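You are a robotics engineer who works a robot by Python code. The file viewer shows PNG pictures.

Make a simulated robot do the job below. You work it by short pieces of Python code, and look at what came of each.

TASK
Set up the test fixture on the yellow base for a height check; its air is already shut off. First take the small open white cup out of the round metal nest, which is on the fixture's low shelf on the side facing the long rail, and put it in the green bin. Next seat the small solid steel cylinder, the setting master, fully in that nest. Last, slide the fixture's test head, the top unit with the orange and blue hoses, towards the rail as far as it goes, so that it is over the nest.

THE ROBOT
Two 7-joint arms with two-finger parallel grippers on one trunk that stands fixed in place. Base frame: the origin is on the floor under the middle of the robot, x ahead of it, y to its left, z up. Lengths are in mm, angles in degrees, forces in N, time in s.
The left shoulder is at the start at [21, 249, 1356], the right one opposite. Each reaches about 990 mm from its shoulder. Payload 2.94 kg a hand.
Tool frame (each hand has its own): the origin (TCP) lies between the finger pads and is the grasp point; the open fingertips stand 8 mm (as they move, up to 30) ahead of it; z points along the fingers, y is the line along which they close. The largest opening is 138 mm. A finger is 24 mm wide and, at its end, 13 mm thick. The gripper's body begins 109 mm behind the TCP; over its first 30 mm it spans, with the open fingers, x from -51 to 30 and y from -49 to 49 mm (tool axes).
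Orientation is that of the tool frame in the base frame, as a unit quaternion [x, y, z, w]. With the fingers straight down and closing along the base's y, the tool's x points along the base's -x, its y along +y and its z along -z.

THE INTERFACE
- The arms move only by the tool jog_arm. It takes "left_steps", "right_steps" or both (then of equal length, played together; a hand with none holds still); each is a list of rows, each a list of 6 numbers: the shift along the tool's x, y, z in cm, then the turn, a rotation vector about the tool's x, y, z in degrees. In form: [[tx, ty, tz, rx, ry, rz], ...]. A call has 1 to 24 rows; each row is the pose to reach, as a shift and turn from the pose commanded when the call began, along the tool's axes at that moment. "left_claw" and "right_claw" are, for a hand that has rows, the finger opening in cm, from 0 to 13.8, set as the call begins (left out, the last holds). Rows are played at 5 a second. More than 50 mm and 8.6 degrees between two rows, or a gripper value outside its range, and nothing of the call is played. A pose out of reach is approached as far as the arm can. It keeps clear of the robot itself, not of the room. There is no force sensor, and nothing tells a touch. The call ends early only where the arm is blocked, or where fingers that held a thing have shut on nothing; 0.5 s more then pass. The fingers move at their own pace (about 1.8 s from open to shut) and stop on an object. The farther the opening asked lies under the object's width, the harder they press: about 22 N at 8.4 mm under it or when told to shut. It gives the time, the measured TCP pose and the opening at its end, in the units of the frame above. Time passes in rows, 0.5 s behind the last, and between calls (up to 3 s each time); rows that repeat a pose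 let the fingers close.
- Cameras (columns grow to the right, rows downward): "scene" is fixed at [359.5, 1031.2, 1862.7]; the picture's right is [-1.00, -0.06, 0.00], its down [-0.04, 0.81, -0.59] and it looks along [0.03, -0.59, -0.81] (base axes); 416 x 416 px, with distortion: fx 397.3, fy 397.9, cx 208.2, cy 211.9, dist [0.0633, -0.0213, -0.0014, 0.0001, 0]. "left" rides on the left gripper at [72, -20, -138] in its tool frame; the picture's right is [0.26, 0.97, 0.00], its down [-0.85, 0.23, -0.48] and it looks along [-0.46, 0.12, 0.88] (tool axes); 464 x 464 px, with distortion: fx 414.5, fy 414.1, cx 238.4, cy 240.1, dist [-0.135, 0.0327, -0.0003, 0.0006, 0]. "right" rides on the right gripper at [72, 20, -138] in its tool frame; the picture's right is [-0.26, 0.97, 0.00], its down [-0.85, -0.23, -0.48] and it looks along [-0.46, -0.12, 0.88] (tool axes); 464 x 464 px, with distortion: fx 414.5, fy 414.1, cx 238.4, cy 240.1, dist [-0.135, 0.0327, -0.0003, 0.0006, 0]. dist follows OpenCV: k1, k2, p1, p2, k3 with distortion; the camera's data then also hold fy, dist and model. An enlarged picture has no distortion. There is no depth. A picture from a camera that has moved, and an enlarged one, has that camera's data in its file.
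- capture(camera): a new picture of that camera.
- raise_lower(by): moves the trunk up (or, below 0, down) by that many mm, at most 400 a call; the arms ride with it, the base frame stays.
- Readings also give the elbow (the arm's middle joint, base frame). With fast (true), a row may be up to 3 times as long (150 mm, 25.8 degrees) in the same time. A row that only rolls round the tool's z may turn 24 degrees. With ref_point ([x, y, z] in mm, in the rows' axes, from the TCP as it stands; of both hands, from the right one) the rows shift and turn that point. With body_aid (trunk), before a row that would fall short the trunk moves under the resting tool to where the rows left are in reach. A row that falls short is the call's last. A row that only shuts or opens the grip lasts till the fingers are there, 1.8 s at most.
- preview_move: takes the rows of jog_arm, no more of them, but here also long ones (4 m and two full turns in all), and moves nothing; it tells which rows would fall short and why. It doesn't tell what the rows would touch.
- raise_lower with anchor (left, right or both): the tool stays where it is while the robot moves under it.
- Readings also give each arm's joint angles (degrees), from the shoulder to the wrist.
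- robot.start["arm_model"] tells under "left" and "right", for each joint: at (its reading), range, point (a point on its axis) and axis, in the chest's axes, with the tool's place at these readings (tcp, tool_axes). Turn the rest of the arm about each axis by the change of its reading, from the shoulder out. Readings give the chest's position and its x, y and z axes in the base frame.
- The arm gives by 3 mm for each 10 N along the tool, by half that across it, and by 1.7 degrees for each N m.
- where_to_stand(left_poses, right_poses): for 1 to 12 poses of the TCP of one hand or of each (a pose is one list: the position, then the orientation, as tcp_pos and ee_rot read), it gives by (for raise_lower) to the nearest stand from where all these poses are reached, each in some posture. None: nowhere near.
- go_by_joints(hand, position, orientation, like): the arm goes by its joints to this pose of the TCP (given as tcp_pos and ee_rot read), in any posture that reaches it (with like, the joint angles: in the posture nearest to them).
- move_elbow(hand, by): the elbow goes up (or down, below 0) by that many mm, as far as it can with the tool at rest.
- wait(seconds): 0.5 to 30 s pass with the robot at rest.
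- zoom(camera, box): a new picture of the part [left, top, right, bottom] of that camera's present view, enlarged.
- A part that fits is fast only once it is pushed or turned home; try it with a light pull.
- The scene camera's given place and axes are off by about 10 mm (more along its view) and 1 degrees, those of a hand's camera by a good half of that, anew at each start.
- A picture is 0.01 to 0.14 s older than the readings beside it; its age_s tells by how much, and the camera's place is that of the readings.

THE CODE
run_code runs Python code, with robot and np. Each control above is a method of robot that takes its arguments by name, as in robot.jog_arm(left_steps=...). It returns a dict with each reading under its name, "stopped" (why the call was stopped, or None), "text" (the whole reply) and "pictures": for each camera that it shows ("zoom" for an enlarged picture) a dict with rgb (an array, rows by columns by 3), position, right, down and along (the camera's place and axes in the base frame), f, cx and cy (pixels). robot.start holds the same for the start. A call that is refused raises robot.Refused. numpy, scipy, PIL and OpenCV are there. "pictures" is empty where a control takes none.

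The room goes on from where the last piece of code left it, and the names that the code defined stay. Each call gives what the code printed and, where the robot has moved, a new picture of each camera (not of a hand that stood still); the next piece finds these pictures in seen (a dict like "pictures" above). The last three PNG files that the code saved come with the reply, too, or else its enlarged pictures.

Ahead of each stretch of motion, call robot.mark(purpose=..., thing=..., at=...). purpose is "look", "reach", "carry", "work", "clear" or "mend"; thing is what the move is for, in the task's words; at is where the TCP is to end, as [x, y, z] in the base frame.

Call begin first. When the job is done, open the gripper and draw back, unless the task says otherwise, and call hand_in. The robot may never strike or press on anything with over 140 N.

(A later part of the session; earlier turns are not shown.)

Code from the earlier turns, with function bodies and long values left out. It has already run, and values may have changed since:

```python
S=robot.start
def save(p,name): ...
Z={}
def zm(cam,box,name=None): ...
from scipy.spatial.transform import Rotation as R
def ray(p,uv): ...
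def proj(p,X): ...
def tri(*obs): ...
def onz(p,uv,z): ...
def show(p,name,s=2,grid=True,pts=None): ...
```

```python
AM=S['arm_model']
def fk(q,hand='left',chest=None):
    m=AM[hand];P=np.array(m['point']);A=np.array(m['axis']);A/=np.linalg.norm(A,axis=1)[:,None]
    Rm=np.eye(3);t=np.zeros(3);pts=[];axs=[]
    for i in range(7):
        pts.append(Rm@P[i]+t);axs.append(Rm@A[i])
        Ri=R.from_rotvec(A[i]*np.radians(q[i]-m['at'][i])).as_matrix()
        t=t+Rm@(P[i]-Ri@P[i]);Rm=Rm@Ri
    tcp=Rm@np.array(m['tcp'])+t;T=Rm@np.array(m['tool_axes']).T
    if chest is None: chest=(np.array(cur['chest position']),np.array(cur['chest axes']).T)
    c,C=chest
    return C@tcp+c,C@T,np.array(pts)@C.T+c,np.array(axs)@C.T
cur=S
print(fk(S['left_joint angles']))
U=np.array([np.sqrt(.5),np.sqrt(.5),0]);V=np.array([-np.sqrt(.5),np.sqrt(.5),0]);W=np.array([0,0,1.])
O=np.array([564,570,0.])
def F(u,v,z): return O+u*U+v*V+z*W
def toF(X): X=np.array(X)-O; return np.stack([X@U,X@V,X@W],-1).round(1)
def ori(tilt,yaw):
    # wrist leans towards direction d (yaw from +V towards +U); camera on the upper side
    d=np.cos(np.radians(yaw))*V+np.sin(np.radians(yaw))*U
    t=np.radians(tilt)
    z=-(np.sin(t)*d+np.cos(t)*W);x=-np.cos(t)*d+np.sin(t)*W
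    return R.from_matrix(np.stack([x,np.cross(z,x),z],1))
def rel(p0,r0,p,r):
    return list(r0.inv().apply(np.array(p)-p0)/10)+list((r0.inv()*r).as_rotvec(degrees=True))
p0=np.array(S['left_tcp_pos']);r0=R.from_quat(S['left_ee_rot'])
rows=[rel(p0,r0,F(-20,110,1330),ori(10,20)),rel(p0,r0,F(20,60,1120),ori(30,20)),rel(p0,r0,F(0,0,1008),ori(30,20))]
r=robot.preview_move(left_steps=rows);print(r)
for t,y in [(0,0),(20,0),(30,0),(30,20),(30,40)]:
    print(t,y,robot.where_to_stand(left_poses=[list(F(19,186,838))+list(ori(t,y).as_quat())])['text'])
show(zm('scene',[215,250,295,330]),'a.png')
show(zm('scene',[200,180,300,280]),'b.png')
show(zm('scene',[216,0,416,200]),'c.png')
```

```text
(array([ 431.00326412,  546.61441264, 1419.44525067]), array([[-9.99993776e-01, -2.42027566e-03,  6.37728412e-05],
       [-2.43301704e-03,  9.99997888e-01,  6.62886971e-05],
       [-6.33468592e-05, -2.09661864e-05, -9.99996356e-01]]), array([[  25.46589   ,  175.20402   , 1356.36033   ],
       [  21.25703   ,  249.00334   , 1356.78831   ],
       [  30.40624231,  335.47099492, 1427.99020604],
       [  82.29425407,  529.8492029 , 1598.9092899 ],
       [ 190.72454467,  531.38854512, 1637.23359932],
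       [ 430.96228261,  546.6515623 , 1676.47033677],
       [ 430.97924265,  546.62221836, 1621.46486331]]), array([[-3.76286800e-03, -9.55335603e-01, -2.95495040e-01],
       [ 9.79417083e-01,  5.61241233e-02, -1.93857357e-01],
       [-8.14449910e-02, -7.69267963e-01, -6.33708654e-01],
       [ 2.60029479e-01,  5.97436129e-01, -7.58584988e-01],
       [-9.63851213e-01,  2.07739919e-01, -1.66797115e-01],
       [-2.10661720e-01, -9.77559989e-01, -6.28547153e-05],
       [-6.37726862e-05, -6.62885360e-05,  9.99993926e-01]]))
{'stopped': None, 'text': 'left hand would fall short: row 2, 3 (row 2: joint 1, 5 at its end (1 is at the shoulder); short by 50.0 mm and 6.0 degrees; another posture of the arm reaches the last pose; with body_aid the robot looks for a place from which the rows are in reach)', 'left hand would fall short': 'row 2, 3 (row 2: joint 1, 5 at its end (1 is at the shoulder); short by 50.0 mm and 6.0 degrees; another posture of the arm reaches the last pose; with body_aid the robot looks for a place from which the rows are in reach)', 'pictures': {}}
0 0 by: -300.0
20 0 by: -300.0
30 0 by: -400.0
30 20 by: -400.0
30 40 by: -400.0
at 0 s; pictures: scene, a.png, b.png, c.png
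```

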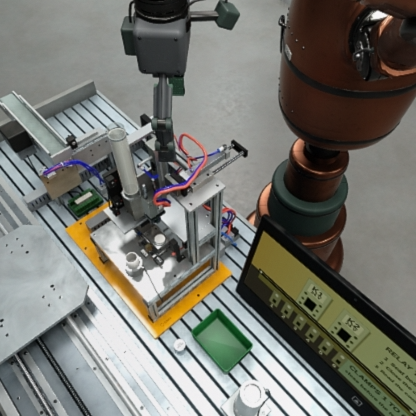

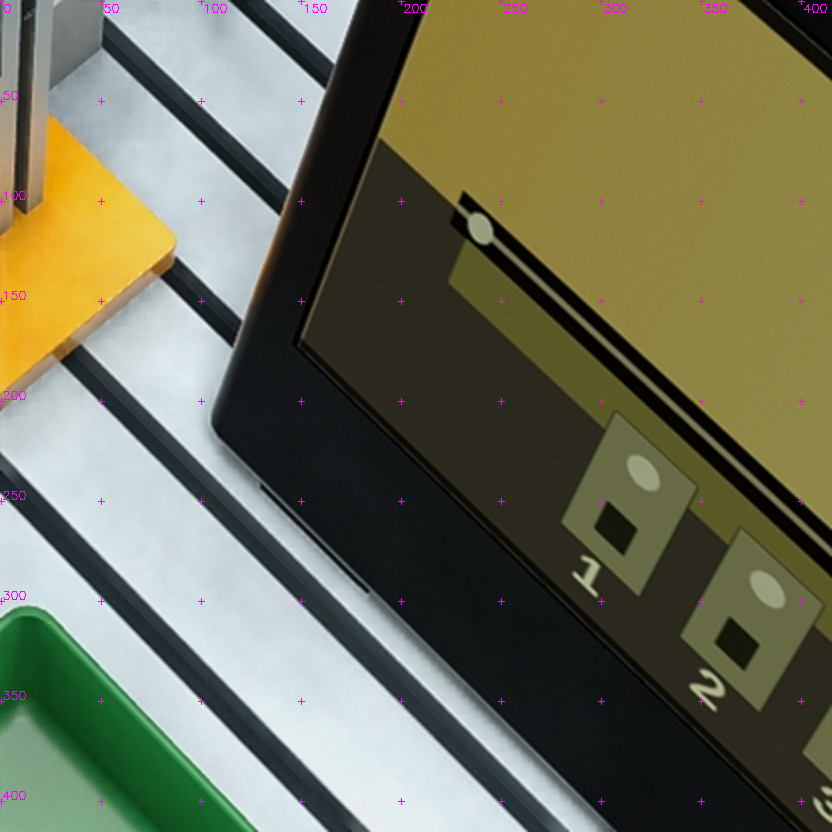

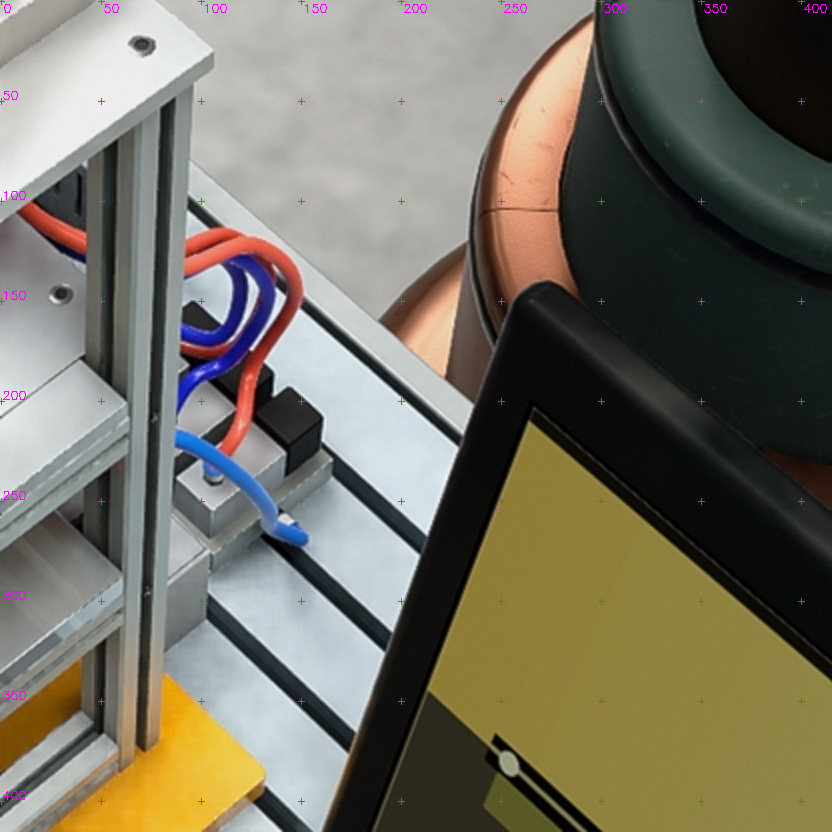

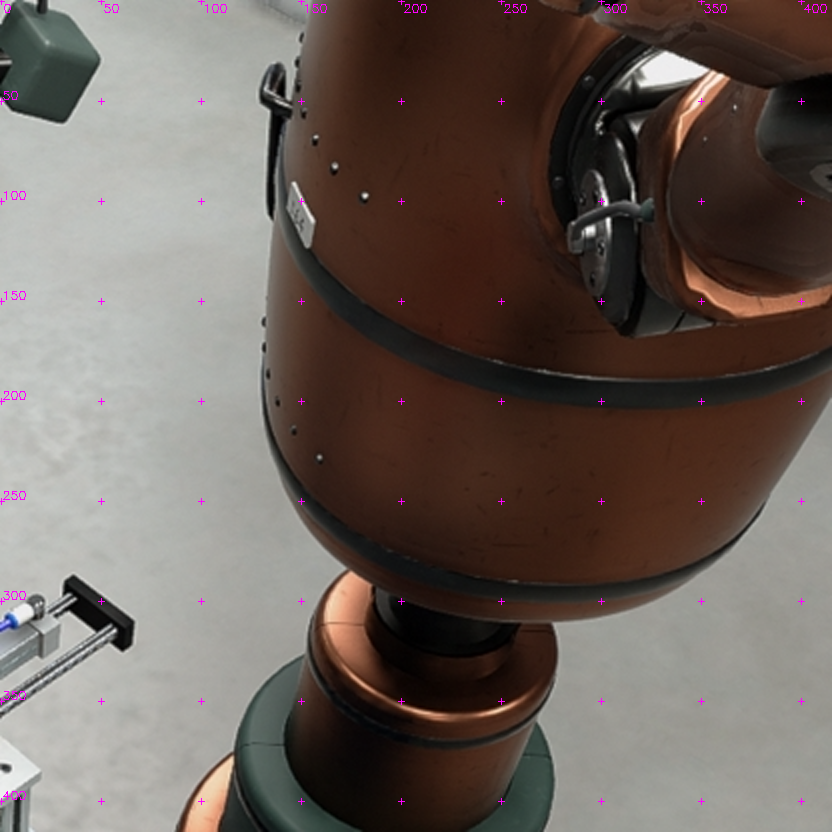

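```python
from scipy.optimize import least_squares
from scipy.spatial import cKDTree
import time
def rod(a,th):
    K=np.array([[0,-a[2],a[1]],[a[2],0,-a[0]],[-a[1],a[0],0]]);return np.eye(3)+np.sin(th)*K+(1-np.cos(th))*K@K
MM={}
for h in AM:
    m=AM[h];A=np.array(m['axis']);A/=np.linalg.norm(A,axis=1)[:,None]
    MM[h]=(np.array(m['point']),A,np.array(m['at']),np.array(m['tcp']),R.from_matrix(np.array(m['tool_axes']).T).as_matrix(),np.array(m['range']))
def chest_of(r,dz=0): return (np.array(r['chest position'])+[0,0,dz],R.from_matrix(np.array(r['chest axes']).T).as_matrix())
def fk(q,hand='left',chest=None):
    P,A,at,tc,T0,_=MM[hand]
    if chest is None: chest=chest_of(cur)
    t,Rm=chest;pts=[];axs=[]
    for i in range(7):
        pts.append(Rm@P[i]+t);axs.append(Rm@A[i])
        Ri=rod(A[i],np.radians(q[i]-at[i]))
        t=t+Rm@(P[i]-Ri@P[i]);Rm=Rm@Ri
    return Rm@tc+t,Rm@T0,np.array(pts),np.array(axs)
def ik(p,Rt,q,chest,hand='left',mar=4,it=60):
    rg=MM[hand][5];q=np.array(q,float)
    for k in range(it):
        t,T,pts,ax=fk(q,hand,chest)
        e=np.r_[(p-t)/300,R.from_matrix(Rt@T.T).as_rotvec()]
        if np.linalg.norm(e)<1e-3: return q
        J=np.vstack([np.cross(ax,t-pts).T/300,ax.T])
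        for _ in range(2):
            dq=J.T@np.linalg.solve(J@J.T+1e-3*np.eye(6),e)
            bad=((q<=rg[:,0]+mar)&(dq<0))|((q>=rg[:,1]-mar)&(dq>0))
            if not bad.any(): break
            J[:,bad]=0
        dq=np.degrees(dq);dq*=min(1,25/max(abs(dq).max(),1e-9))
        q=np.clip(q+dq,rg[:,0]+mar,rg[:,1]-mar)
    return None
def box(u,v,z,s=8):
    g=[np.linspace(a,b,max(2,int((b-a)/s)+1)) for a,b in (u,v,z)]
    G=np.stack(np.meshgrid(*g,indexing='ij'),-1);m=np.ones(G.shape[:3],bool);m[1:-1,1:-1,1:-1]=False
    G=G[m];return O+G[:,:1]*U+G[:,1:2]*V+G[:,2:]*W
def line(*ps):
    return np.vstack([np.linspace(a,b,20) for a,b in zip(ps[:-1],ps[1:])])
print('hose',[toF(tri((Z['s_head'],a),(Z['l_a'],b))[0]) for a,b in [((165,67),(28,145)),((237,150),(165,72)),((172,250),(262,142))]],[(tri((Z['s_head'],a),(Z['l_a'],b))[1]) for a,b in [((165,67),(28,145)),((237,150),(165,72)),((172,250),(262,142))]])
OB={'shelf':box((-240,35),(-240,100),(820,965)),'tower':box((-215,-111),(-30,97),(965,1212)),'cyl':box((-300,-115),(20,72),(1212,1255)),
 'head':box((-125,-66),(-35,14),(1110,1225)),'col':box((-128,-75),(-38,-5),(1200,1317)),'tube':box((-95,-60),(-95,-60),(1060,1327)),'magplate':box((-130,-25),(-130,-30),(1050,1075)),
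 'hose':line(F(-90,25,1180),F(-63,47,1240),F(-130,55,1270),F(-190,40,1320),F(-200,-20,1330)),'pole':box((-28,22),(371,421),(815,1020)),'mon':box((-290,-245),(170,750),(900,1140)),
 'bin':box((-115,-20),(183,312),(812,862))}
def setob():
    global OBP,OBN,TREE
    OBP=np.vstack(list(OB.values()));OBN=sum([[k]*len(v) for k,v in OB.items()],[]);TREE=cKDTree(OBP)
setob()
def body(q,chest,hand='left'):
    t,T,P,A=fk(q,hand,chest)
    w5=P[4]+A[4]*((P[5]-P[4])@A[4]); e5=P[4]+A[4]*((P[3]-P[4])@A[4])
    L=[('upper',P[1],P[3],55),('fore',e5,w5,48),('wrist',w5,P[5],45),('flange',P[5],t-T[:,2]*150,42),('body',t+T@[-12,-15,-140],t+T@[-12,15,-140],42),('cam',t+T@[72,-20,-145],t+T@[80,-20,-155],24)]
    return L
def clear(q,chest,hand='left',detail=False):
    out=[]
    for n,a,b,r in body(q,chest,hand):
        d,i=TREE.query(np.linspace(a,b,12));k=d.argmin();out.append((round(d[k]-r),n,OBN[i[k]]))
    return sorted(out) if detail else min(out)
rng=np.random.default_rng(0)
def sols(p,r,chest,n=40,hand='left'):
    rg=MM[hand][5];out=[]
    for k in range(n):
        q=ik(p,r.as_matrix(),rng.uniform(rg[:,0],rg[:,1]),chest,hand,it=40)
        if q is not None: out.append((clear(q,chest,hand),q.round()))
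    return sorted(out,key=lambda a:-a[0][0])
t0=time.time()
for name,p in [('cup',F(0,0,1008)),('master',F(19,186,838))]:
  for dz in (0,-150,-300):
    for t,y in [(0,0),(20,0),(30,0),(30,35)]:
        s=sols(p,ori(t,y),chest_of(S,dz),30)
        print(name,dz,t,y,len(s),s[0] if s else '')
print(time.time()-t0)
```

```text
hose [array([-212.4,  -35.5, 1264.1]), array([-205.2,   37.5, 1256.6]), array([-152.9,   47.7, 1215.6])] [[4.9, 4.9], [4.7, 4.7], [10.6, 10.6]]
cup 0 0 0 16 ((9, 'body', 'head'), array([  87.,   76., -125.,   63.,  -52.,   57.,  -57.]))
cup 0 20 0 21 ((26, 'body', 'head'), array([  77.,   86., -117.,   69.,  -33.,   46.,  -77.]))
cup 0 30 0 20 ((42, 'body', 'head'), array([ 31.,  84., -51.,  65., -52.,  56., -73.]))
cup 0 30 35 24 ((63, 'cam', 'head'), array([  79.,   73., -139.,   49.,    2.,   69., -130.]))
cup -150 0 0 14 ((9, 'body', 'head'), array([ 69.,  84., -69.,  63., -81.,  89., -50.]))
cup -150 20 0 21 ((26, 'body', 'head'), array([ 60.,  93., -68.,  69., -59.,  71., -59.]))
cup -150 30 0 18 ((42, 'body', 'head'), array([ -53.,  141.,   -4.,   76.,   21.,   52., -106.]))
cup -150 30 35 16 ((63, 'cam', 'head'), array([  76.,   84., -101.,   49.,  -32.,   85., -110.]))
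cup -300 0 0 23 ((9, 'body', 'head'), array([ 124.,   79., -141.,   57.,  -50.,   86.,  -60.]))
cup -300 20 0 17 ((26, 'body', 'head'), array([-40., 143.,  -2.,  62.,  -3.,  71., -82.]))
cup -300 30 0 22 ((42, 'body', 'head'), array([-38., 135.,   1.,  65.,  -2.,  68., -84.]))
cup -300 30 35 15 ((9, 'upper', 'mon'), array([ 107.,   84., -108.,   55.,  144.,  -95.,   92.]))
master 0 0 0 17 ((-1, 'cam', 'shelf'), array([  21.,   65.,  -24.,   41., -103.,   71.,  -76.]))
master 0 20 0 24 ((52, 'cam', 'shelf'), array([  53.,   76., -105.,   51.,  159.,  -46.,   85.]))
master 0 30 0 22 ((25, 'wrist', 'pole'), array([ 36.,  75., -75.,  43., 153., -55.,  80.]))
master 0 30 35 0 
master -150 0 0 14 ((-1, 'cam', 'shelf'), array([ 57.,  92., -93.,  60., -60.,  61., -73.]))
master -150 20 0 19 ((52, 'cam', 'shelf'), array([  88.,   89., -137.,   68.,  160.,  -48.,   91.]))
master -150 30 0 19 ((25, 'wrist', 'pole'), array([ 60.,  94., -99.,  65., 158., -54.,  87.]))
master -150 30 35 9 ((-22, 'upper', 'mon'), array([  58.,   75., -140.,   26.,   15.,   87., -147.]))
master -300 0 0 20 ((-1, 'cam', 'shelf'), array([-62., 126.,  36.,  76., 125., -68., 125.]))
master -300 20 0 23 ((18, 'fore', 'mon'), array([-55., 125.,  21.,  69., 154., -62., 102.]))
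master -300 30 0 20 ((-1, 'fore', 'mon'), array([ 116.,  103., -143.,   71.,  150.,  -63.,   98.]))
master -300 30 35 17 ((-29, 'upper', 'mon'), array([  81.,   59.,  127.,   24.,  -90., -111.,   38.]))
3.5948739051818848
at 0 s; pictures: none, as the robot has not moved
```

```python
OB['hose']=line(F(-90,25,1180),F(-63,47,1240),F(-130,55,1260),F(-205,40,1280),F(-212,-35,1280));setob()
def armclear(q,ch): return min([c for c in clear(q,ch,detail=True) if c[1] in('upper','fore','wrist')])
for name,p,oo in [('cup',F(0,0,1008),[(24,0),(24,20),(24,40),(24,60)]),('bin',F(-68,248,850),[(15,0),(15,30),(24,30)]),('master',F(19,186,838),[(24,-20),(24,0),(24,20)])]:
  for dz in (0,-100):
    for t,y in oo:
        ch=chest_of(S,dz)
        s=sols(p,ori(t,y),ch,90)
        for sg in (-1,1):
            ss=sorted([(armclear(q,ch),c,q) for c,q in s if q[5]*sg>0],key=lambda a:-a[0][0])
            print(name,dz,t,y,sg,len(ss),ss[0] if ss else '')
rows=[rel(p0,r0,F(19,186,838),ori(20,0))]
print(robot.preview_move(left_steps=rows)['text'])
```

```text
cup 0 24 0 -1 21 ((-6, 'fore', 'hose'), (-10, 'fore', 'hose'), array([  85.,   87., -115.,   84.,  135.,  -40.,  123.]))
cup 0 24 0 1 25 ((44, 'wrist', 'hose'), (32, 'body', 'head'), array([ 43.,  86., -67.,  66., -53.,  55., -69.]))
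cup 0 24 20 -1 25 ((26, 'fore', 'hose'), (24, 'fore', 'hose'), array([  86.,   80., -118.,   71.,  148.,  -53.,   94.]))
cup 0 24 20 1 27 ((72, 'wrist', 'hose'), (51, 'body', 'head'), array([  65.,   83., -103.,   58.,  -31.,   60., -100.]))
cup 0 24 40 -1 29 ((44, 'fore', 'hose'), (40, 'fore', 'hose'), array([  86.,   72., -123.,   57.,  155.,  -66.,   71.]))
cup 0 24 40 1 24 ((88, 'fore', 'tower'), (51, 'cam', 'head'), array([  68.,   76., -108.,   46.,  -28.,   72., -121.]))
cup 0 24 60 -1 27 ((29, 'fore', 'col'), (28, 'fore', 'col'), array([  79.,   67., -111.,   47.,  146.,  -78.,   55.]))
cup 0 24 60 1 22 ((63, 'fore', 'cyl'), (43, 'cam', 'head'), array([  68.,   68., -110.,   32.,  -30.,   85., -140.]))
cup -100 24 0 -1 24 ((-5, 'fore', 'hose'), (-8, 'fore', 'hose'), array([ 115.,   86., -142.,   85.,  146.,  -45.,  120.]))
cup -100 24 0 1 29 ((43, 'wrist', 'hose'), (32, 'body', 'head'), array([  97.,   92., -132.,   73.,  -29.,   51.,  -77.]))
cup -100 24 20 -1 28 ((21, 'fore', 'hose'), (17, 'fore', 'hose'), array([ 100.,   86., -123.,   75.,  145.,  -60.,  100.]))
cup -100 24 20 1 23 ((67, 'wrist', 'hose'), (51, 'body', 'head'), array([ 100.,   85., -143.,   65.,  -16.,   61., -104.]))
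cup -100 24 40 -1 13 ((34, 'fore', 'hose'), (30, 'fore', 'hose'), array([ 100.,   77., -129.,   62.,  154.,  -71.,   75.]))
cup -100 24 40 1 29 ((83, 'fore', 'tower'), (51, 'cam', 'head'), array([  80.,   82., -111.,   50.,  -32.,   79., -116.]))
cup -100 24 60 -1 30 ((18, 'fore', 'col'), (20, 'fore', 'col'), array([  98.,   67., -135.,   49.,  160.,  -82.,   53.]))
cup -100 24 60 1 15 ((57, 'fore', 'tower'), (43, 'cam', 'head'), array([  79.,   74., -111.,   38.,  -35.,   90., -135.]))
bin 0 15 0 -1 25 ((61, 'wrist', 'pole'), (37, 'body', 'pole'), array([ 20.,  94., -66.,  84., 123., -36., 111.]))
bin 0 15 0 1 34 ((55, 'wrist', 'pole'), (37, 'body', 'pole'), array([  63.,   90., -142.,   76.,   14.,   30., -130.]))
bin 0 15 30 -1 28 ((61, 'wrist', 'pole'), (38, 'body', 'pole'), array([ 38.,  90., -85.,  75., 133., -46.,  74.]))
bin 0 15 30 1 23 ((32, 'fore', 'pole'), (33, 'fore', 'pole'), array([  62.,   85., -143.,   66.,    6.,   42., -150.]))
bin 0 24 30 -1 27 ((32, 'wrist', 'pole'), (12, 'flange', 'pole'), array([  5.,  79., -29.,  65., 116., -67.,  74.]))
bin 0 24 30 1 26 ((14, 'fore', 'pole'), (12, 'flange', 'pole'), array([  52.,   83., -136.,   57.,   14.,   55., -155.]))
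bin -100 15 0 -1 31 ((61, 'wrist', 'pole'), (37, 'body', 'pole'), array([  91.,  102., -140.,   91.,  138.,  -36.,  103.]))
bin -100 15 0 1 25 ((38, 'fore', 'pole'), (37, 'body', 'pole'), array([  79.,  103., -143.,   80.,  -17.,   37., -108.]))
bin -100 15 30 -1 25 ((63, 'wrist', 'pole'), (38, 'body', 'pole'), array([  90.,   95., -141.,   81.,  148.,  -46.,   68.]))
bin -100 15 30 1 25 ((23, 'fore', 'pole'), (17, 'fore', 'pole'), array([  24.,  100.,  -74.,   69.,  -37.,   55., -123.]))
bin -100 24 30 -1 26 ((31, 'wrist', 'pole'), (12, 'flange', 'pole'), array([ 50.,  98., -93.,  74., 147., -59.,  64.]))
bin -100 24 30 1 30 ((9, 'fore', 'pole'), (6, 'fore', 'pole'), array([  71.,   95., -143.,   66.,   -1.,   57., -147.]))
master 0 24 -20 -1 31 ((63, 'wrist', 'pole'), (57, 'body', 'bin'), array([  67.,   72., -141.,   52., -156.,  -39.,   78.]))
master 0 24 -20 1 35 ((28, 'fore', 'pole'), (28, 'fore', 'pole'), array([  61.,   79., -143.,   66.,   41.,   33., -126.]))
master 0 24 0 -1 25 ((56, 'wrist', 'pole'), (51, 'wrist', 'pole'), array([ 44.,  77., -89.,  49., 154., -49.,  85.]))
master 0 24 0 1 35 ((5, 'fore', 'pole'), (0, 'fore', 'pole'), array([  54.,   74., -139.,   49.,   30.,   49., -131.]))
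master 0 24 20 -1 11 ((51, 'upper', 'mon'), (52, 'upper', 'mon'), array([ 45.,  64., -89.,  22., 153., -70.,  62.]))
master 0 24 20 1 20 ((3, 'fore', 'pole'), (1, 'fore', 'pole'), array([  45.,   65., -142.,   23.,   30.,   70., -139.]))
master -100 24 -20 -1 21 ((58, 'wrist', 'pole'), (57, 'body', 'bin'), array([  76.,   92., -125.,   74.,  160.,  -33.,  107.]))
master -100 24 -20 1 41 ((11, 'fore', 'pole'), (8, 'fore', 'pole'), array([  74.,   92., -142.,   73.,   14.,   33., -108.]))
master -100 24 0 -1 15 ((53, 'wrist', 'pole'), (51, 'wrist', 'pole'), array([  66.,   88., -113.,   63.,  160.,  -48.,   87.]))
master -100 24 0 1 46 ((-2, 'fore', 'pole'), (-6, 'fore', 'pole'), array([  68.,   87., -139.,   61.,   12.,   49., -122.]))
master -100 24 20 -1 28 ((65, 'wrist', 'pole'), (57, 'cam', 'shelf'), array([  63.,   81., -110.,   49.,  160.,  -63.,   68.]))
master -100 24 20 1 30 ((1, 'fore', 'pole'), (-1, 'fore', 'pole'), array([  65.,   80., -143.,   47.,   13.,   64., -137.]))
left hand would fall short: row 1 (row 1: joint 1, 5 at its end (1 is at the shoulder); short by 217.0 mm and 48.0 degrees; another posture of the arm reaches the last pose; with body_aid the robot looks for a place from which the rows are in reach)
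at 0 s; pictures: scene
```

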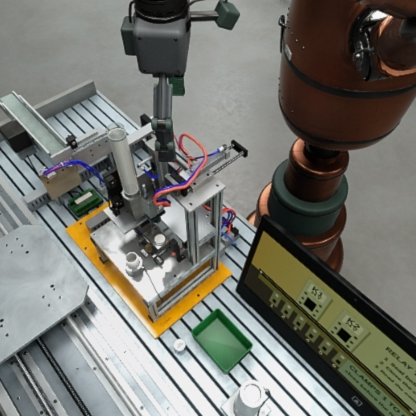

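```python
ch=chest_of(S)
for name,p,o in [('cup',F(0,0,1008),(26,35)),('pre',F(35,60,1150),(26,35)),('master',F(19,186,838),(26,0))]:
    s=[q for c,q in sols(p,ori(*o),ch,250) if q[5]<0 and q[1]>30]
    s.sort(key=lambda q:q[2]);last=-999
    for q in s:
        if q[2]-last>12:
            last=q[2];print(name,q,toF(fk(q,chest=ch)[2][3]),clear(q,ch,detail=True)[:2])
```

```text
cup [  86.   72. -125.   58.  160.  -64.   72.] [-225.7  171.1 1425.1] [(37, 'fore', 'hose'), (52, 'cam', 'head')]
cup [  76.   77. -103.   61.  144.  -66.   81.] [-228.9  209.2 1403.8] [(37, 'fore', 'hose'), (59, 'cam', 'head')]
cup [ 51.  77. -60.  65. 120. -75.  92.] [-239.4  251.5 1337.4] [(23, 'fore', 'hose'), (50, 'wrist', 'hose')]
cup [ 42.  74. -41.  66. 109. -82.  95.] [-246.   260.3 1305.9] [(25, 'fore', 'hose'), (51, 'wrist', 'hose')]
cup [ 36.  69. -28.  66. 100. -87.  97.] [-252.9  258.  1269.9] [(16, 'fore', 'hose'), (45, 'wrist', 'hose')]
cup [  32.   54.    1.   66.   75. -104.   96.] [-269.1  216.8 1196.8] [(-11, 'fore', 'mon'), (2, 'upper', 'mon')]
cup [ 80.  31. 121.  41. -78. -97.  41.] [-255.2  -16.9 1328.1] [(-44, 'fore', 'col'), (11, 'upper', 'hose')]
cup [ 86.  37. 141.  41. -99. -89.  41.] [-2.4530e+02  3.0000e-01  1.3673e+03] [(-36, 'fore', 'col'), (40, 'upper', 'hose')]
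pre [  98.   77. -131.   47.  160.  -82.   70.] [-239.3  192.6 1477.2] [(111, 'cam', 'hose'), (114, 'body', 'hose')]
pre [  90.   82. -110.   51.  146.  -84.   77.] [-241.4  223.7 1460.4] [(112, 'cam', 'hose'), (114, 'body', 'hose')]
pre [ 84.  83. -97.  53. 139. -86.  80.] [-240.9  232.6 1447.6] [(105, 'cam', 'col'), (107, 'body', 'hose')]
pre [ 69.  84. -71.  55. 126. -90.  86.] [-241.9  253.5 1414.7] [(111, 'cam', 'col'), (112, 'body', 'hose')]
pre [ 61.  83. -56.  56. 120. -93.  88.] [-242.2  260.1 1395. ] [(109, 'cam', 'col'), (111, 'body', 'hose')]
pre [ 54.  81. -43.  56. 113. -97.  90.] [-242.3  263.4 1373.2] [(110, 'cam', 'hose'), (114, 'body', 'hose')]
pre [  49.   78.  -30.   57.  105. -101.   92.] [-241.9  261.4 1352.1] [(111, 'cam', 'col'), (114, 'body', 'hose')]
pre [  85.   43.  108.   31.  -73. -111.   46.] [-232.1   42.9 1390.6] [(38, 'fore', 'col'), (59, 'upper', 'hose')]
pre [  89.   46.  123.   30.  -90. -106.   45.] [-231.1   53.2 1410.7] [(62, 'fore', 'col'), (79, 'upper', 'hose')]
pre [  92.   48.  136.   31. -104. -102.   46.] [-231.6   58.1 1424.2] [(76, 'fore', 'col'), (93, 'upper', 'hose')]
master [  59.   65. -143.   33. -152.  -58.   63.] [-233.6  199.2 1290. ] [(45, 'wrist', 'pole'), (47, 'flange', 'pole')]
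master [ 44.  76. -92.  45. 160. -51.  80.] [-252.1  273.2 1297.1] [(39, 'wrist', 'pole'), (41, 'flange', 'pole')]
master [ 34.  77. -71.  49. 143. -52.  88.] [-265.4  298.8 1285. ] [(40, 'wrist', 'pole'), (42, 'flange', 'pole')]
master [ 26.  76. -54.  52. 130. -54.  93.] [-277.2  315.  1270. ] [(46, 'wrist', 'pole'), (48, 'flange', 'pole')]
master [ 20.  74. -41.  53. 120. -57.  97.] [-288.1  325.6 1253.6] [(39, 'fore', 'mon'), (44, 'wrist', 'pole')]
master [ 14.  69. -26.  54. 108. -62. 100.] [-303.7  331.1 1222. ] [(6, 'fore', 'mon'), (28, 'upper', 'mon')]
master [ 11.  59.   0.  54.  85. -74. 102.] [-322.3  317.6 1173.4] [(-39, 'fore', 'mon'), (-8, 'upper', 'mon')]
master [ 13.  51.  16.  54.  69. -82.  99.] [-330.1  289.3 1140.7] [(-42, 'fore', 'mon'), (-15, 'upper', 'mon')]
master [ 17.  44.  29.  52.  54. -89.  95.] [-332.2  252.2 1118.3] [(-39, 'fore', 'mon'), (-13, 'upper', 'mon')]
master [ 23.  39.  44.  49.  37. -94.  88.] [-324.5  212.5 1113. ] [(-45, 'fore', 'mon'), (-20, 'upper', 'mon')]
master [ 40.  36.  81.  39.  -7. -94.  70.] [-285.5  141.8 1153.5] [(-23, 'upper', 'mon'), (-16, 'fore', 'mon')]
master [ 46.  38.  97.  34. -25. -90.  64.] [-269.7  132.3 1179.7] [(-16, 'fore', 'tower'), (0, 'upper', 'mon')]
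master [ 50.  41. 112.  31. -42. -86.  61.] [-258.6  134.9 1201.1] [(-23, 'fore', 'tower'), (3, 'upper', 'tower')]
master [ 53.  44. 126.  29. -56. -82.  59.] [-251.   140.2 1218. ] [(-21, 'fore', 'tower'), (2, 'upper', 'tower')]
master [ 56.  47. 139.  28. -70. -79.  57.] [-244.3  144.2 1235.2] [(-14, 'fore', 'tower'), (5, 'upper', 'tower')]
at 0 s; pictures: none, as the robot has not moved
```

```python
_body=body
GW=[138]
def body(q,chest,hand='left'):
    L=_body(q,chest,hand);t,T,P,A=fk(q,hand,chest);w=GW[0]/2
    for s in(-1,1):
        L.append(('finger',t+T@[0,s*(w+8),0],t+T@[0,s*(w+18),-50],13))
        L.append(('link',t+T@[0,s*(w+18),-50],t+T@[0,s*35,-110],15))
    return L
q0=np.array(S['left_joint angles'])
for pp in [F(40,80,1200),F(40,90,1260)]:
    q1=ik(pp,ori(26,35).as_matrix(),[88,83,-100,53,139,-86,80],ch);print(q1.round())
    for s in np.linspace(0,1,11):
        q=q0+(q1-q0)*s;t,T,P,A=fk(q,chest=ch);print(round(s,1),toF(t),toF(P[3]),T[:,2].round(2),clear(q,ch))
```

```text
[  89.   84. -100.   48.  139.  -92.   79.]
0.0 [-110.6   77.5 1419.4] [-369.   312.2 1598.9] [ 0.  0. -1.] (99, 'finger', 'col')
0.1 [ -85.6  126.3 1407.6] [-369.5  342.1 1577.8] [ 0.05 -0.1  -0.99] (106, 'finger', 'col')
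0.2 [ -64.9  164.4 1382.3] [-364.6  364.  1551.7] [ 0.1  -0.2  -0.97] (115, 'finger', 'col')
0.3 [ -47.7  188.6 1347.3] [-354.4  376.5 1523.3] [ 0.14 -0.29 -0.94] (121, 'finger', 'col')
0.4 [ -33.2  197.6 1307. ] [-339.8  379.1 1495.5] [ 0.17 -0.38 -0.91] (118, 'finger', 'hose')
0.5 [ -20.9  192.6 1266.7] [-322.   371.9 1471.1] [ 0.18 -0.45 -0.88] (104, 'finger', 'hose')
0.6 [ -10.2  176.3 1230.8] [-302.5  355.6 1452.4] [ 0.17 -0.5  -0.85] (100, 'finger', 'hose')
0.7 [-2.0000e-01  1.5280e+02  1.2034e+03] [-283.3  331.7 1441.5] [ 0.14 -0.52 -0.84] (107, 'finger', 'hose')
0.8 [  10.6  126.5 1187.5] [-266.1  302.  1439.7] [ 0.12 -0.52 -0.84] (96, 'finger', 'tower')
0.9 [  23.6  101.2 1185.5] [-252.9  268.8 1447.4] [ 0.09 -0.49 -0.87] (81, 'finger', 'tower')
1.0 [  39.9   80.  1200. ] [-245.3  234.5 1464.5] [ 0.08 -0.43 -0.9 ] (79, 'finger', 'tower')
[ 95.  84. -99.  44. 136. -99.  80.]
0.0 [-110.6   77.5 1419.4] [-369.   312.2 1598.9] [ 0.  0. -1.] (99, 'finger', 'col')
0.1 [ -85.6  129.  1413. ] [-370.3  342.7 1578.1] [ 0.06 -0.1  -0.99] (111, 'finger', 'col')
0.2 [ -65.3  169.6 1392.1] [-365.6  364.8 1552.1] [ 0.11 -0.2  -0.97] (125, 'finger', 'col')
0.3 [ -48.3  195.7 1360.8] [-355.3  377.2 1523.9] [ 0.15 -0.29 -0.95] (134, 'finger', 'col')
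0.4 [ -33.7  206.  1324.3] [-340.3  379.1 1496.7] [ 0.17 -0.38 -0.91] (136, 'finger', 'hose')
0.5 [ -20.9  201.5 1288.2] [-321.9  370.8 1473.3] [ 0.17 -0.45 -0.88] (121, 'finger', 'hose')
0.6 [  -9.4  185.3 1257.5] [-302.   353.3 1456.6] [ 0.16 -0.5  -0.85] (112, 'finger', 'hose')
0.7 [   1.5  161.7 1236.5] [-282.7  328.1 1448.4] [ 0.14 -0.52 -0.84] (111, 'finger', 'hose')
0.8 [  12.8  135.4 1228.3] [-266.2  297.5 1450. ] [ 0.11 -0.52 -0.84] (105, 'finger', 'tower')
0.9 [  25.5  110.4 1235.5] [-254.4  264.  1461.7] [ 0.09 -0.49 -0.87] (90, 'finger', 'tower')
1.0 [  40.   90. 1260.] [-249.2  230.1 1483.1] [ 0.08 -0.43 -0.9 ] (85, 'finger', 'hose')
at 0 s; pictures: none, as the robot has not moved
```

```python
pp=F(40,75,1175);oo=ori(26,35)
q1=ik(pp,oo.as_matrix(),[86,83,-102,53,141,-86,80],ch);print(q1.round())
robot.mark(purpose='reach',thing='small open white cup',at=list(F(0,0,1008)))
cur=robot.go_by_joints(hand='left',position=list(pp),orientation=list(oo.as_quat()),like=list(q1))
print(cur['text'])
R1=cur
```

```text
[  87.   83. -101.   49.  140.  -89.   78.]
time: 5.0
left_tcp_pos: [538.2, 650.2, 1175.3]
left_ee_rot: [0.747, -0.626, 0.171, 0.146]
left_gripper_width: 137.9
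left_joint angles: [84.3, 83.8, -94.9, 49.8, 137.0, -89.9, 80.0]
left_elbow: [225.5, 564.9, 1452.1]
right_tcp_pos: [504.1, 78.4, 1454.2]
right_ee_rot: [0.0, 1.0, -0.001, -0.001]
right_gripper_width: 137.7
right_joint angles: [125.4, 30.3, -72.5, 75.2, 124.8, -103.3, 77.6]
right_elbow: [343.0, -223.3, 1615.2]
trunk travel left (down, up): [-527.0, 207.0]
chest position: [5.7, 1.0, 1356.8]
chest axes: [[0.9999, 0.0, -0.0136], [0.0, 1.0, -0.0005], [0.0136, 0.0005, 0.9999]]
at 5 s; pictures: scene, left
```

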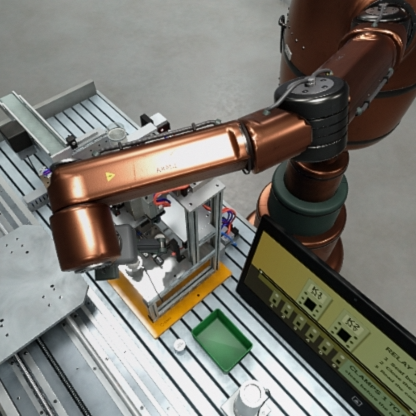

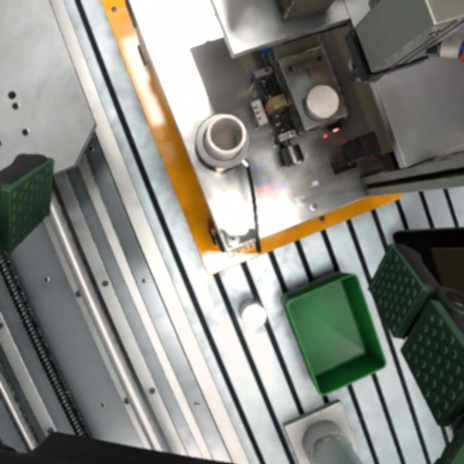

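```python
Z['1full']=seen['left'];Z['1scene']=seen['scene']
show(zm('left',[183,100,263,180],'1cup'),'a.png')
show(zm('left',[195,235,295,335],'1mas'),'b.png')
show(zm('left',[264,0,464,200],'1head'),'c.png')
zm('left',[264,215,464,415],'1bin');zm('left',[260,140,360,240],'1scr');zm('left',[240,55,350,165],'1mech');zm('left',[0,60,110,170],'1plate');zm('left',[264,364,364,464],'1pole')
```

```text
at 5 s; pictures: a.png, b.png, c.png
```

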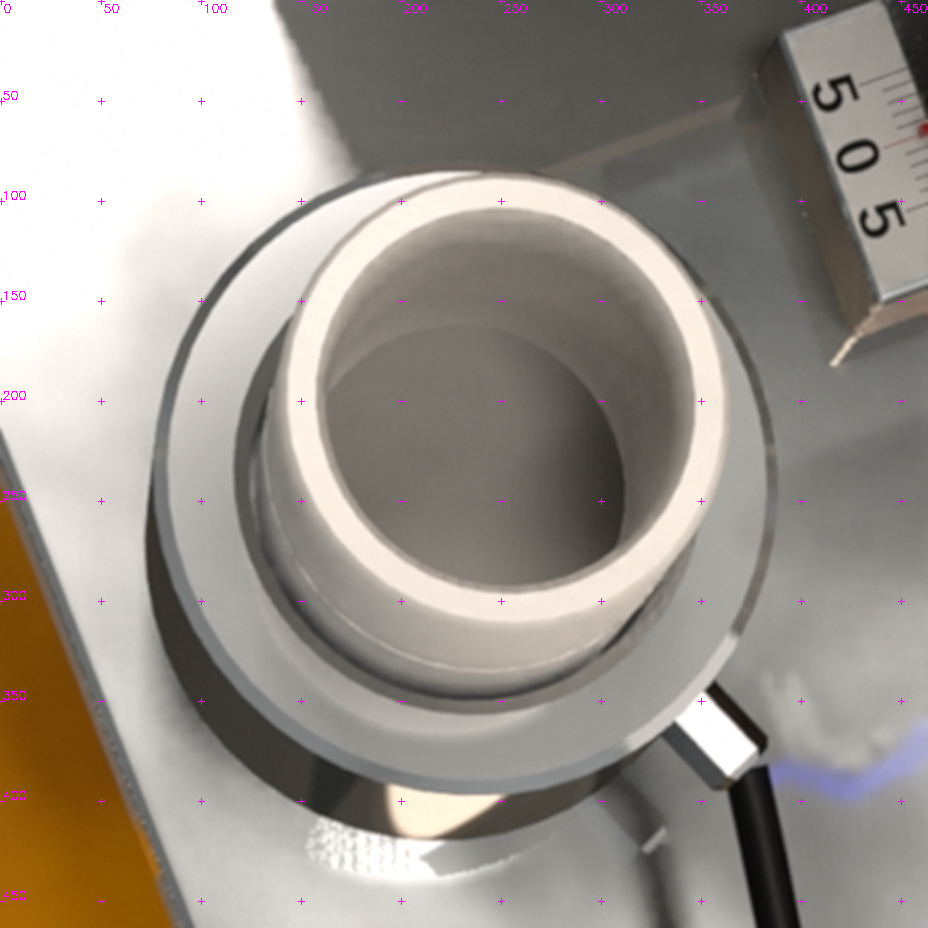

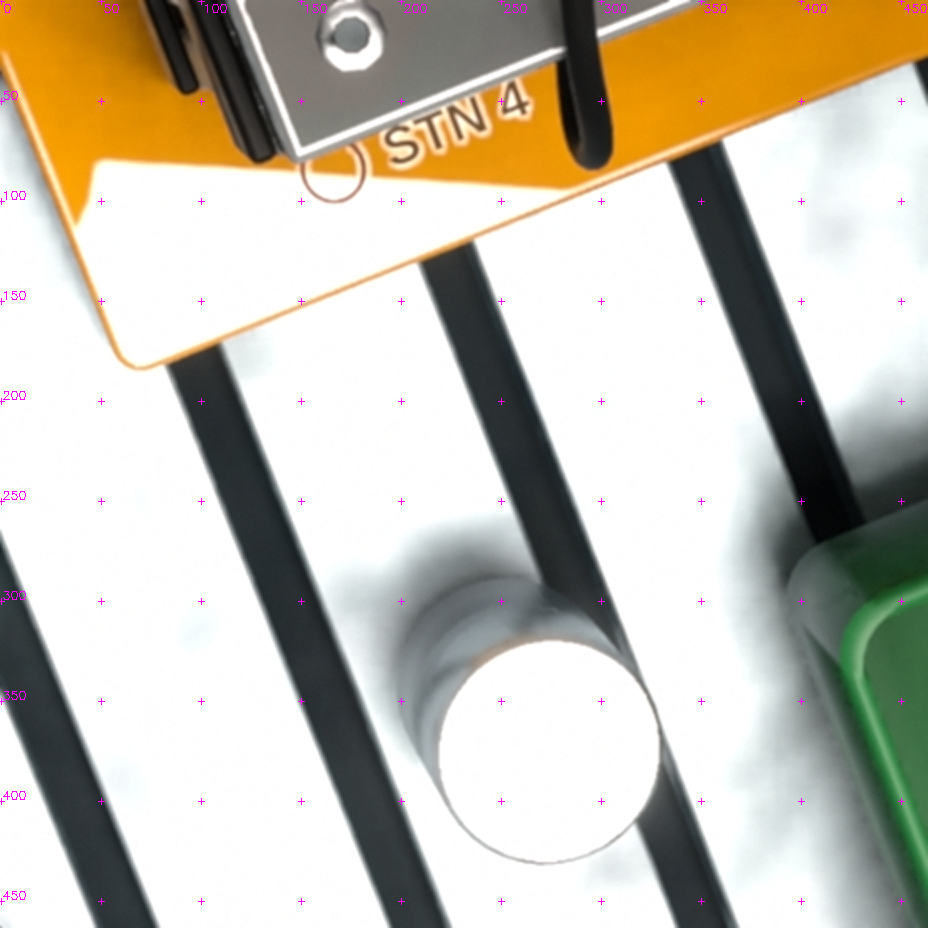

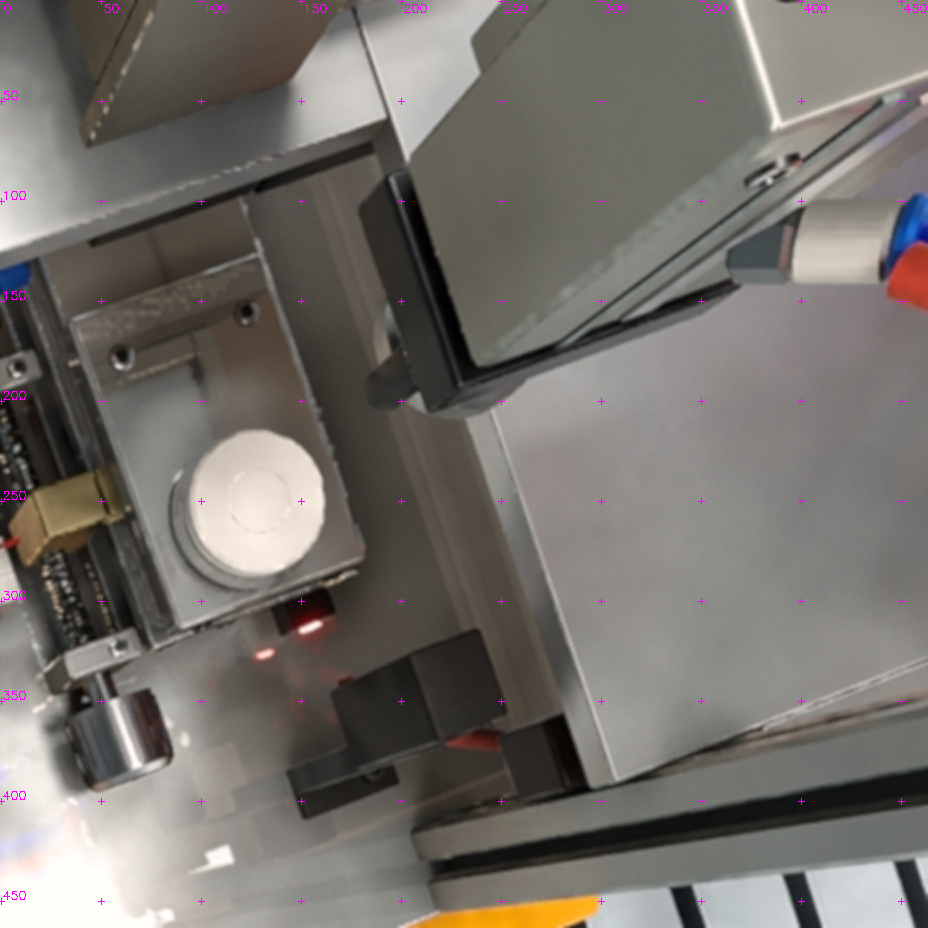

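```python
show(Z['1bin'],'a.png');show(Z['1scr'],'b.png');show(Z['1plate'],'c.png')
```

```text
at 5 s; pictures: a.png, b.png, c.png
```

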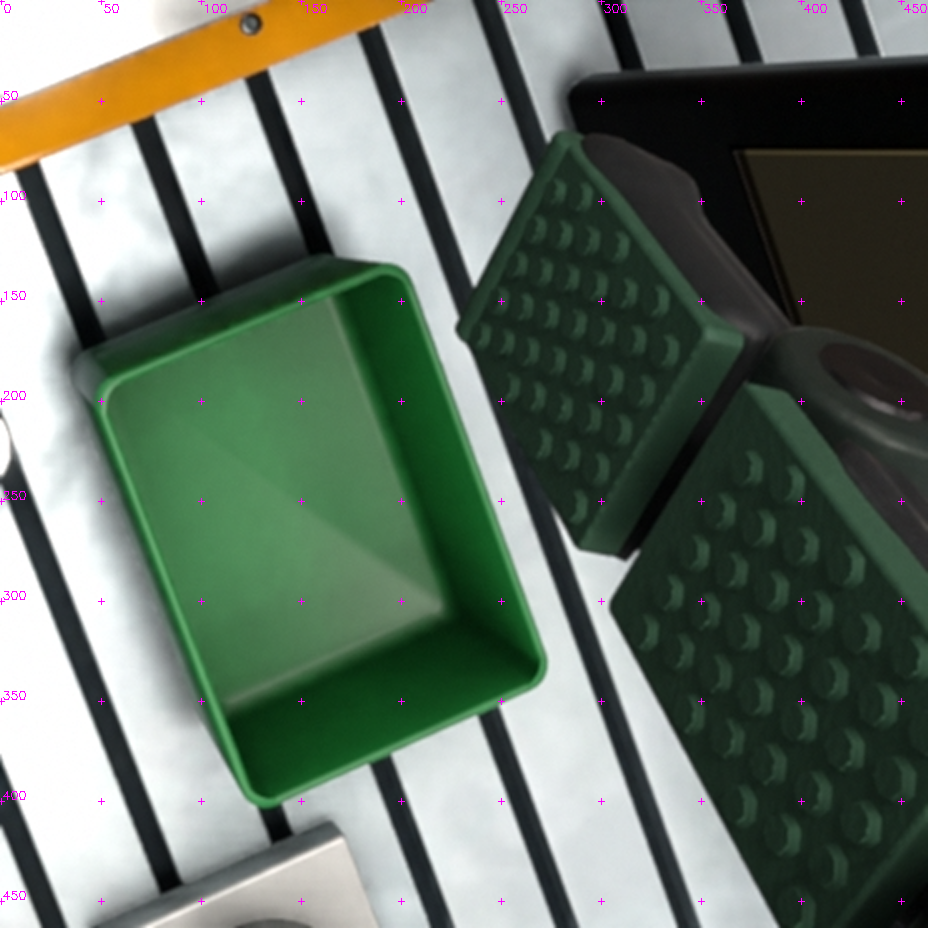

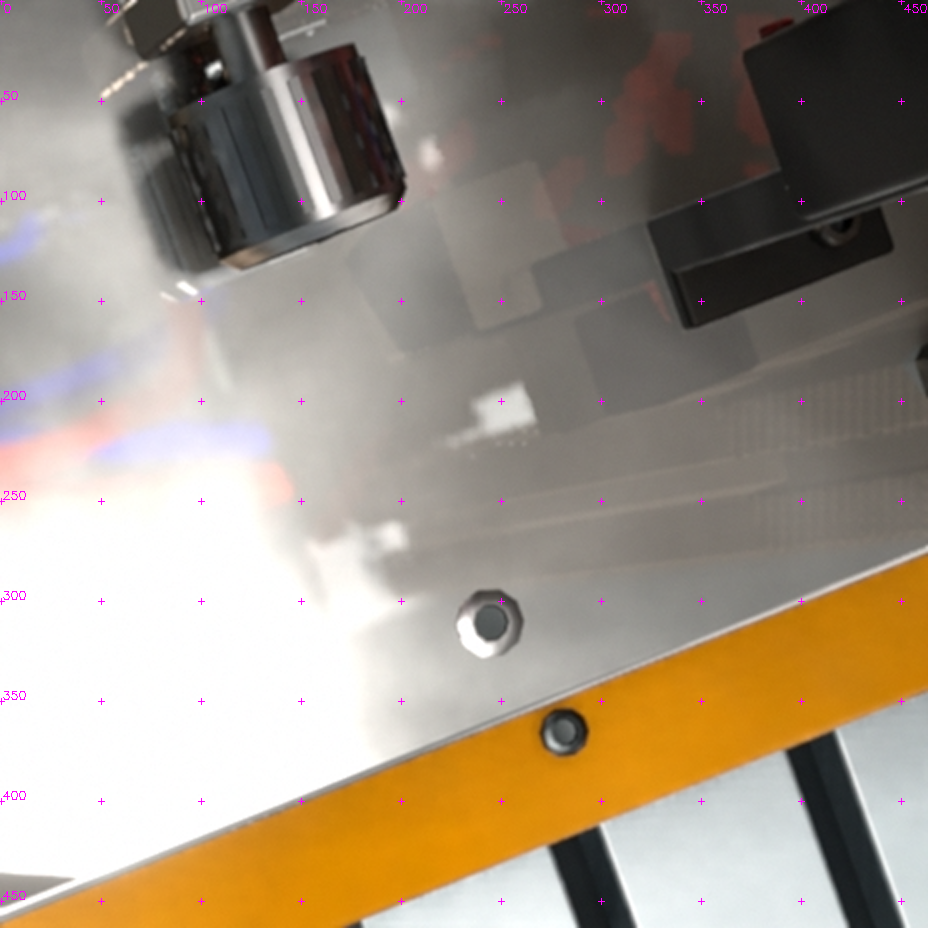

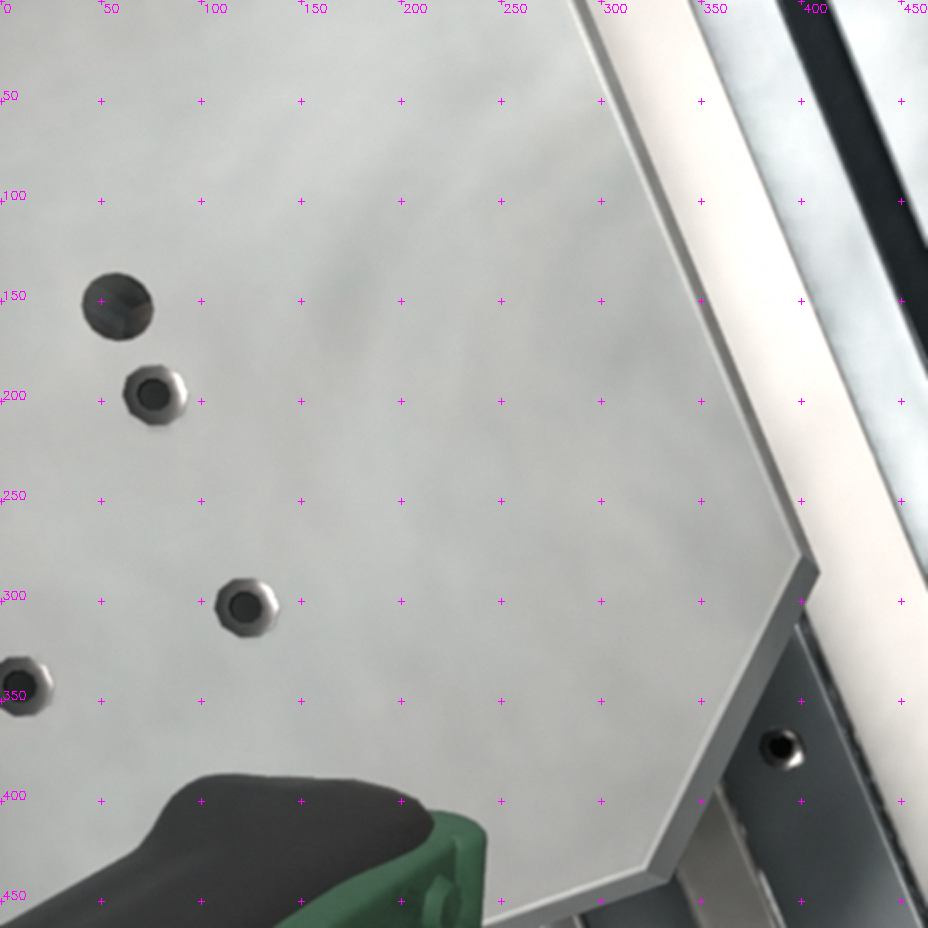

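```python
show(zm('scene',[5,260,95,350],'s_plate'),'a.png');show(Z['1pole'],'b.png');show(zm('left',[0,145,110,255],'1fl'),'c.png')
```

```text
at 5 s; pictures: a.png, b.png, c.png
```

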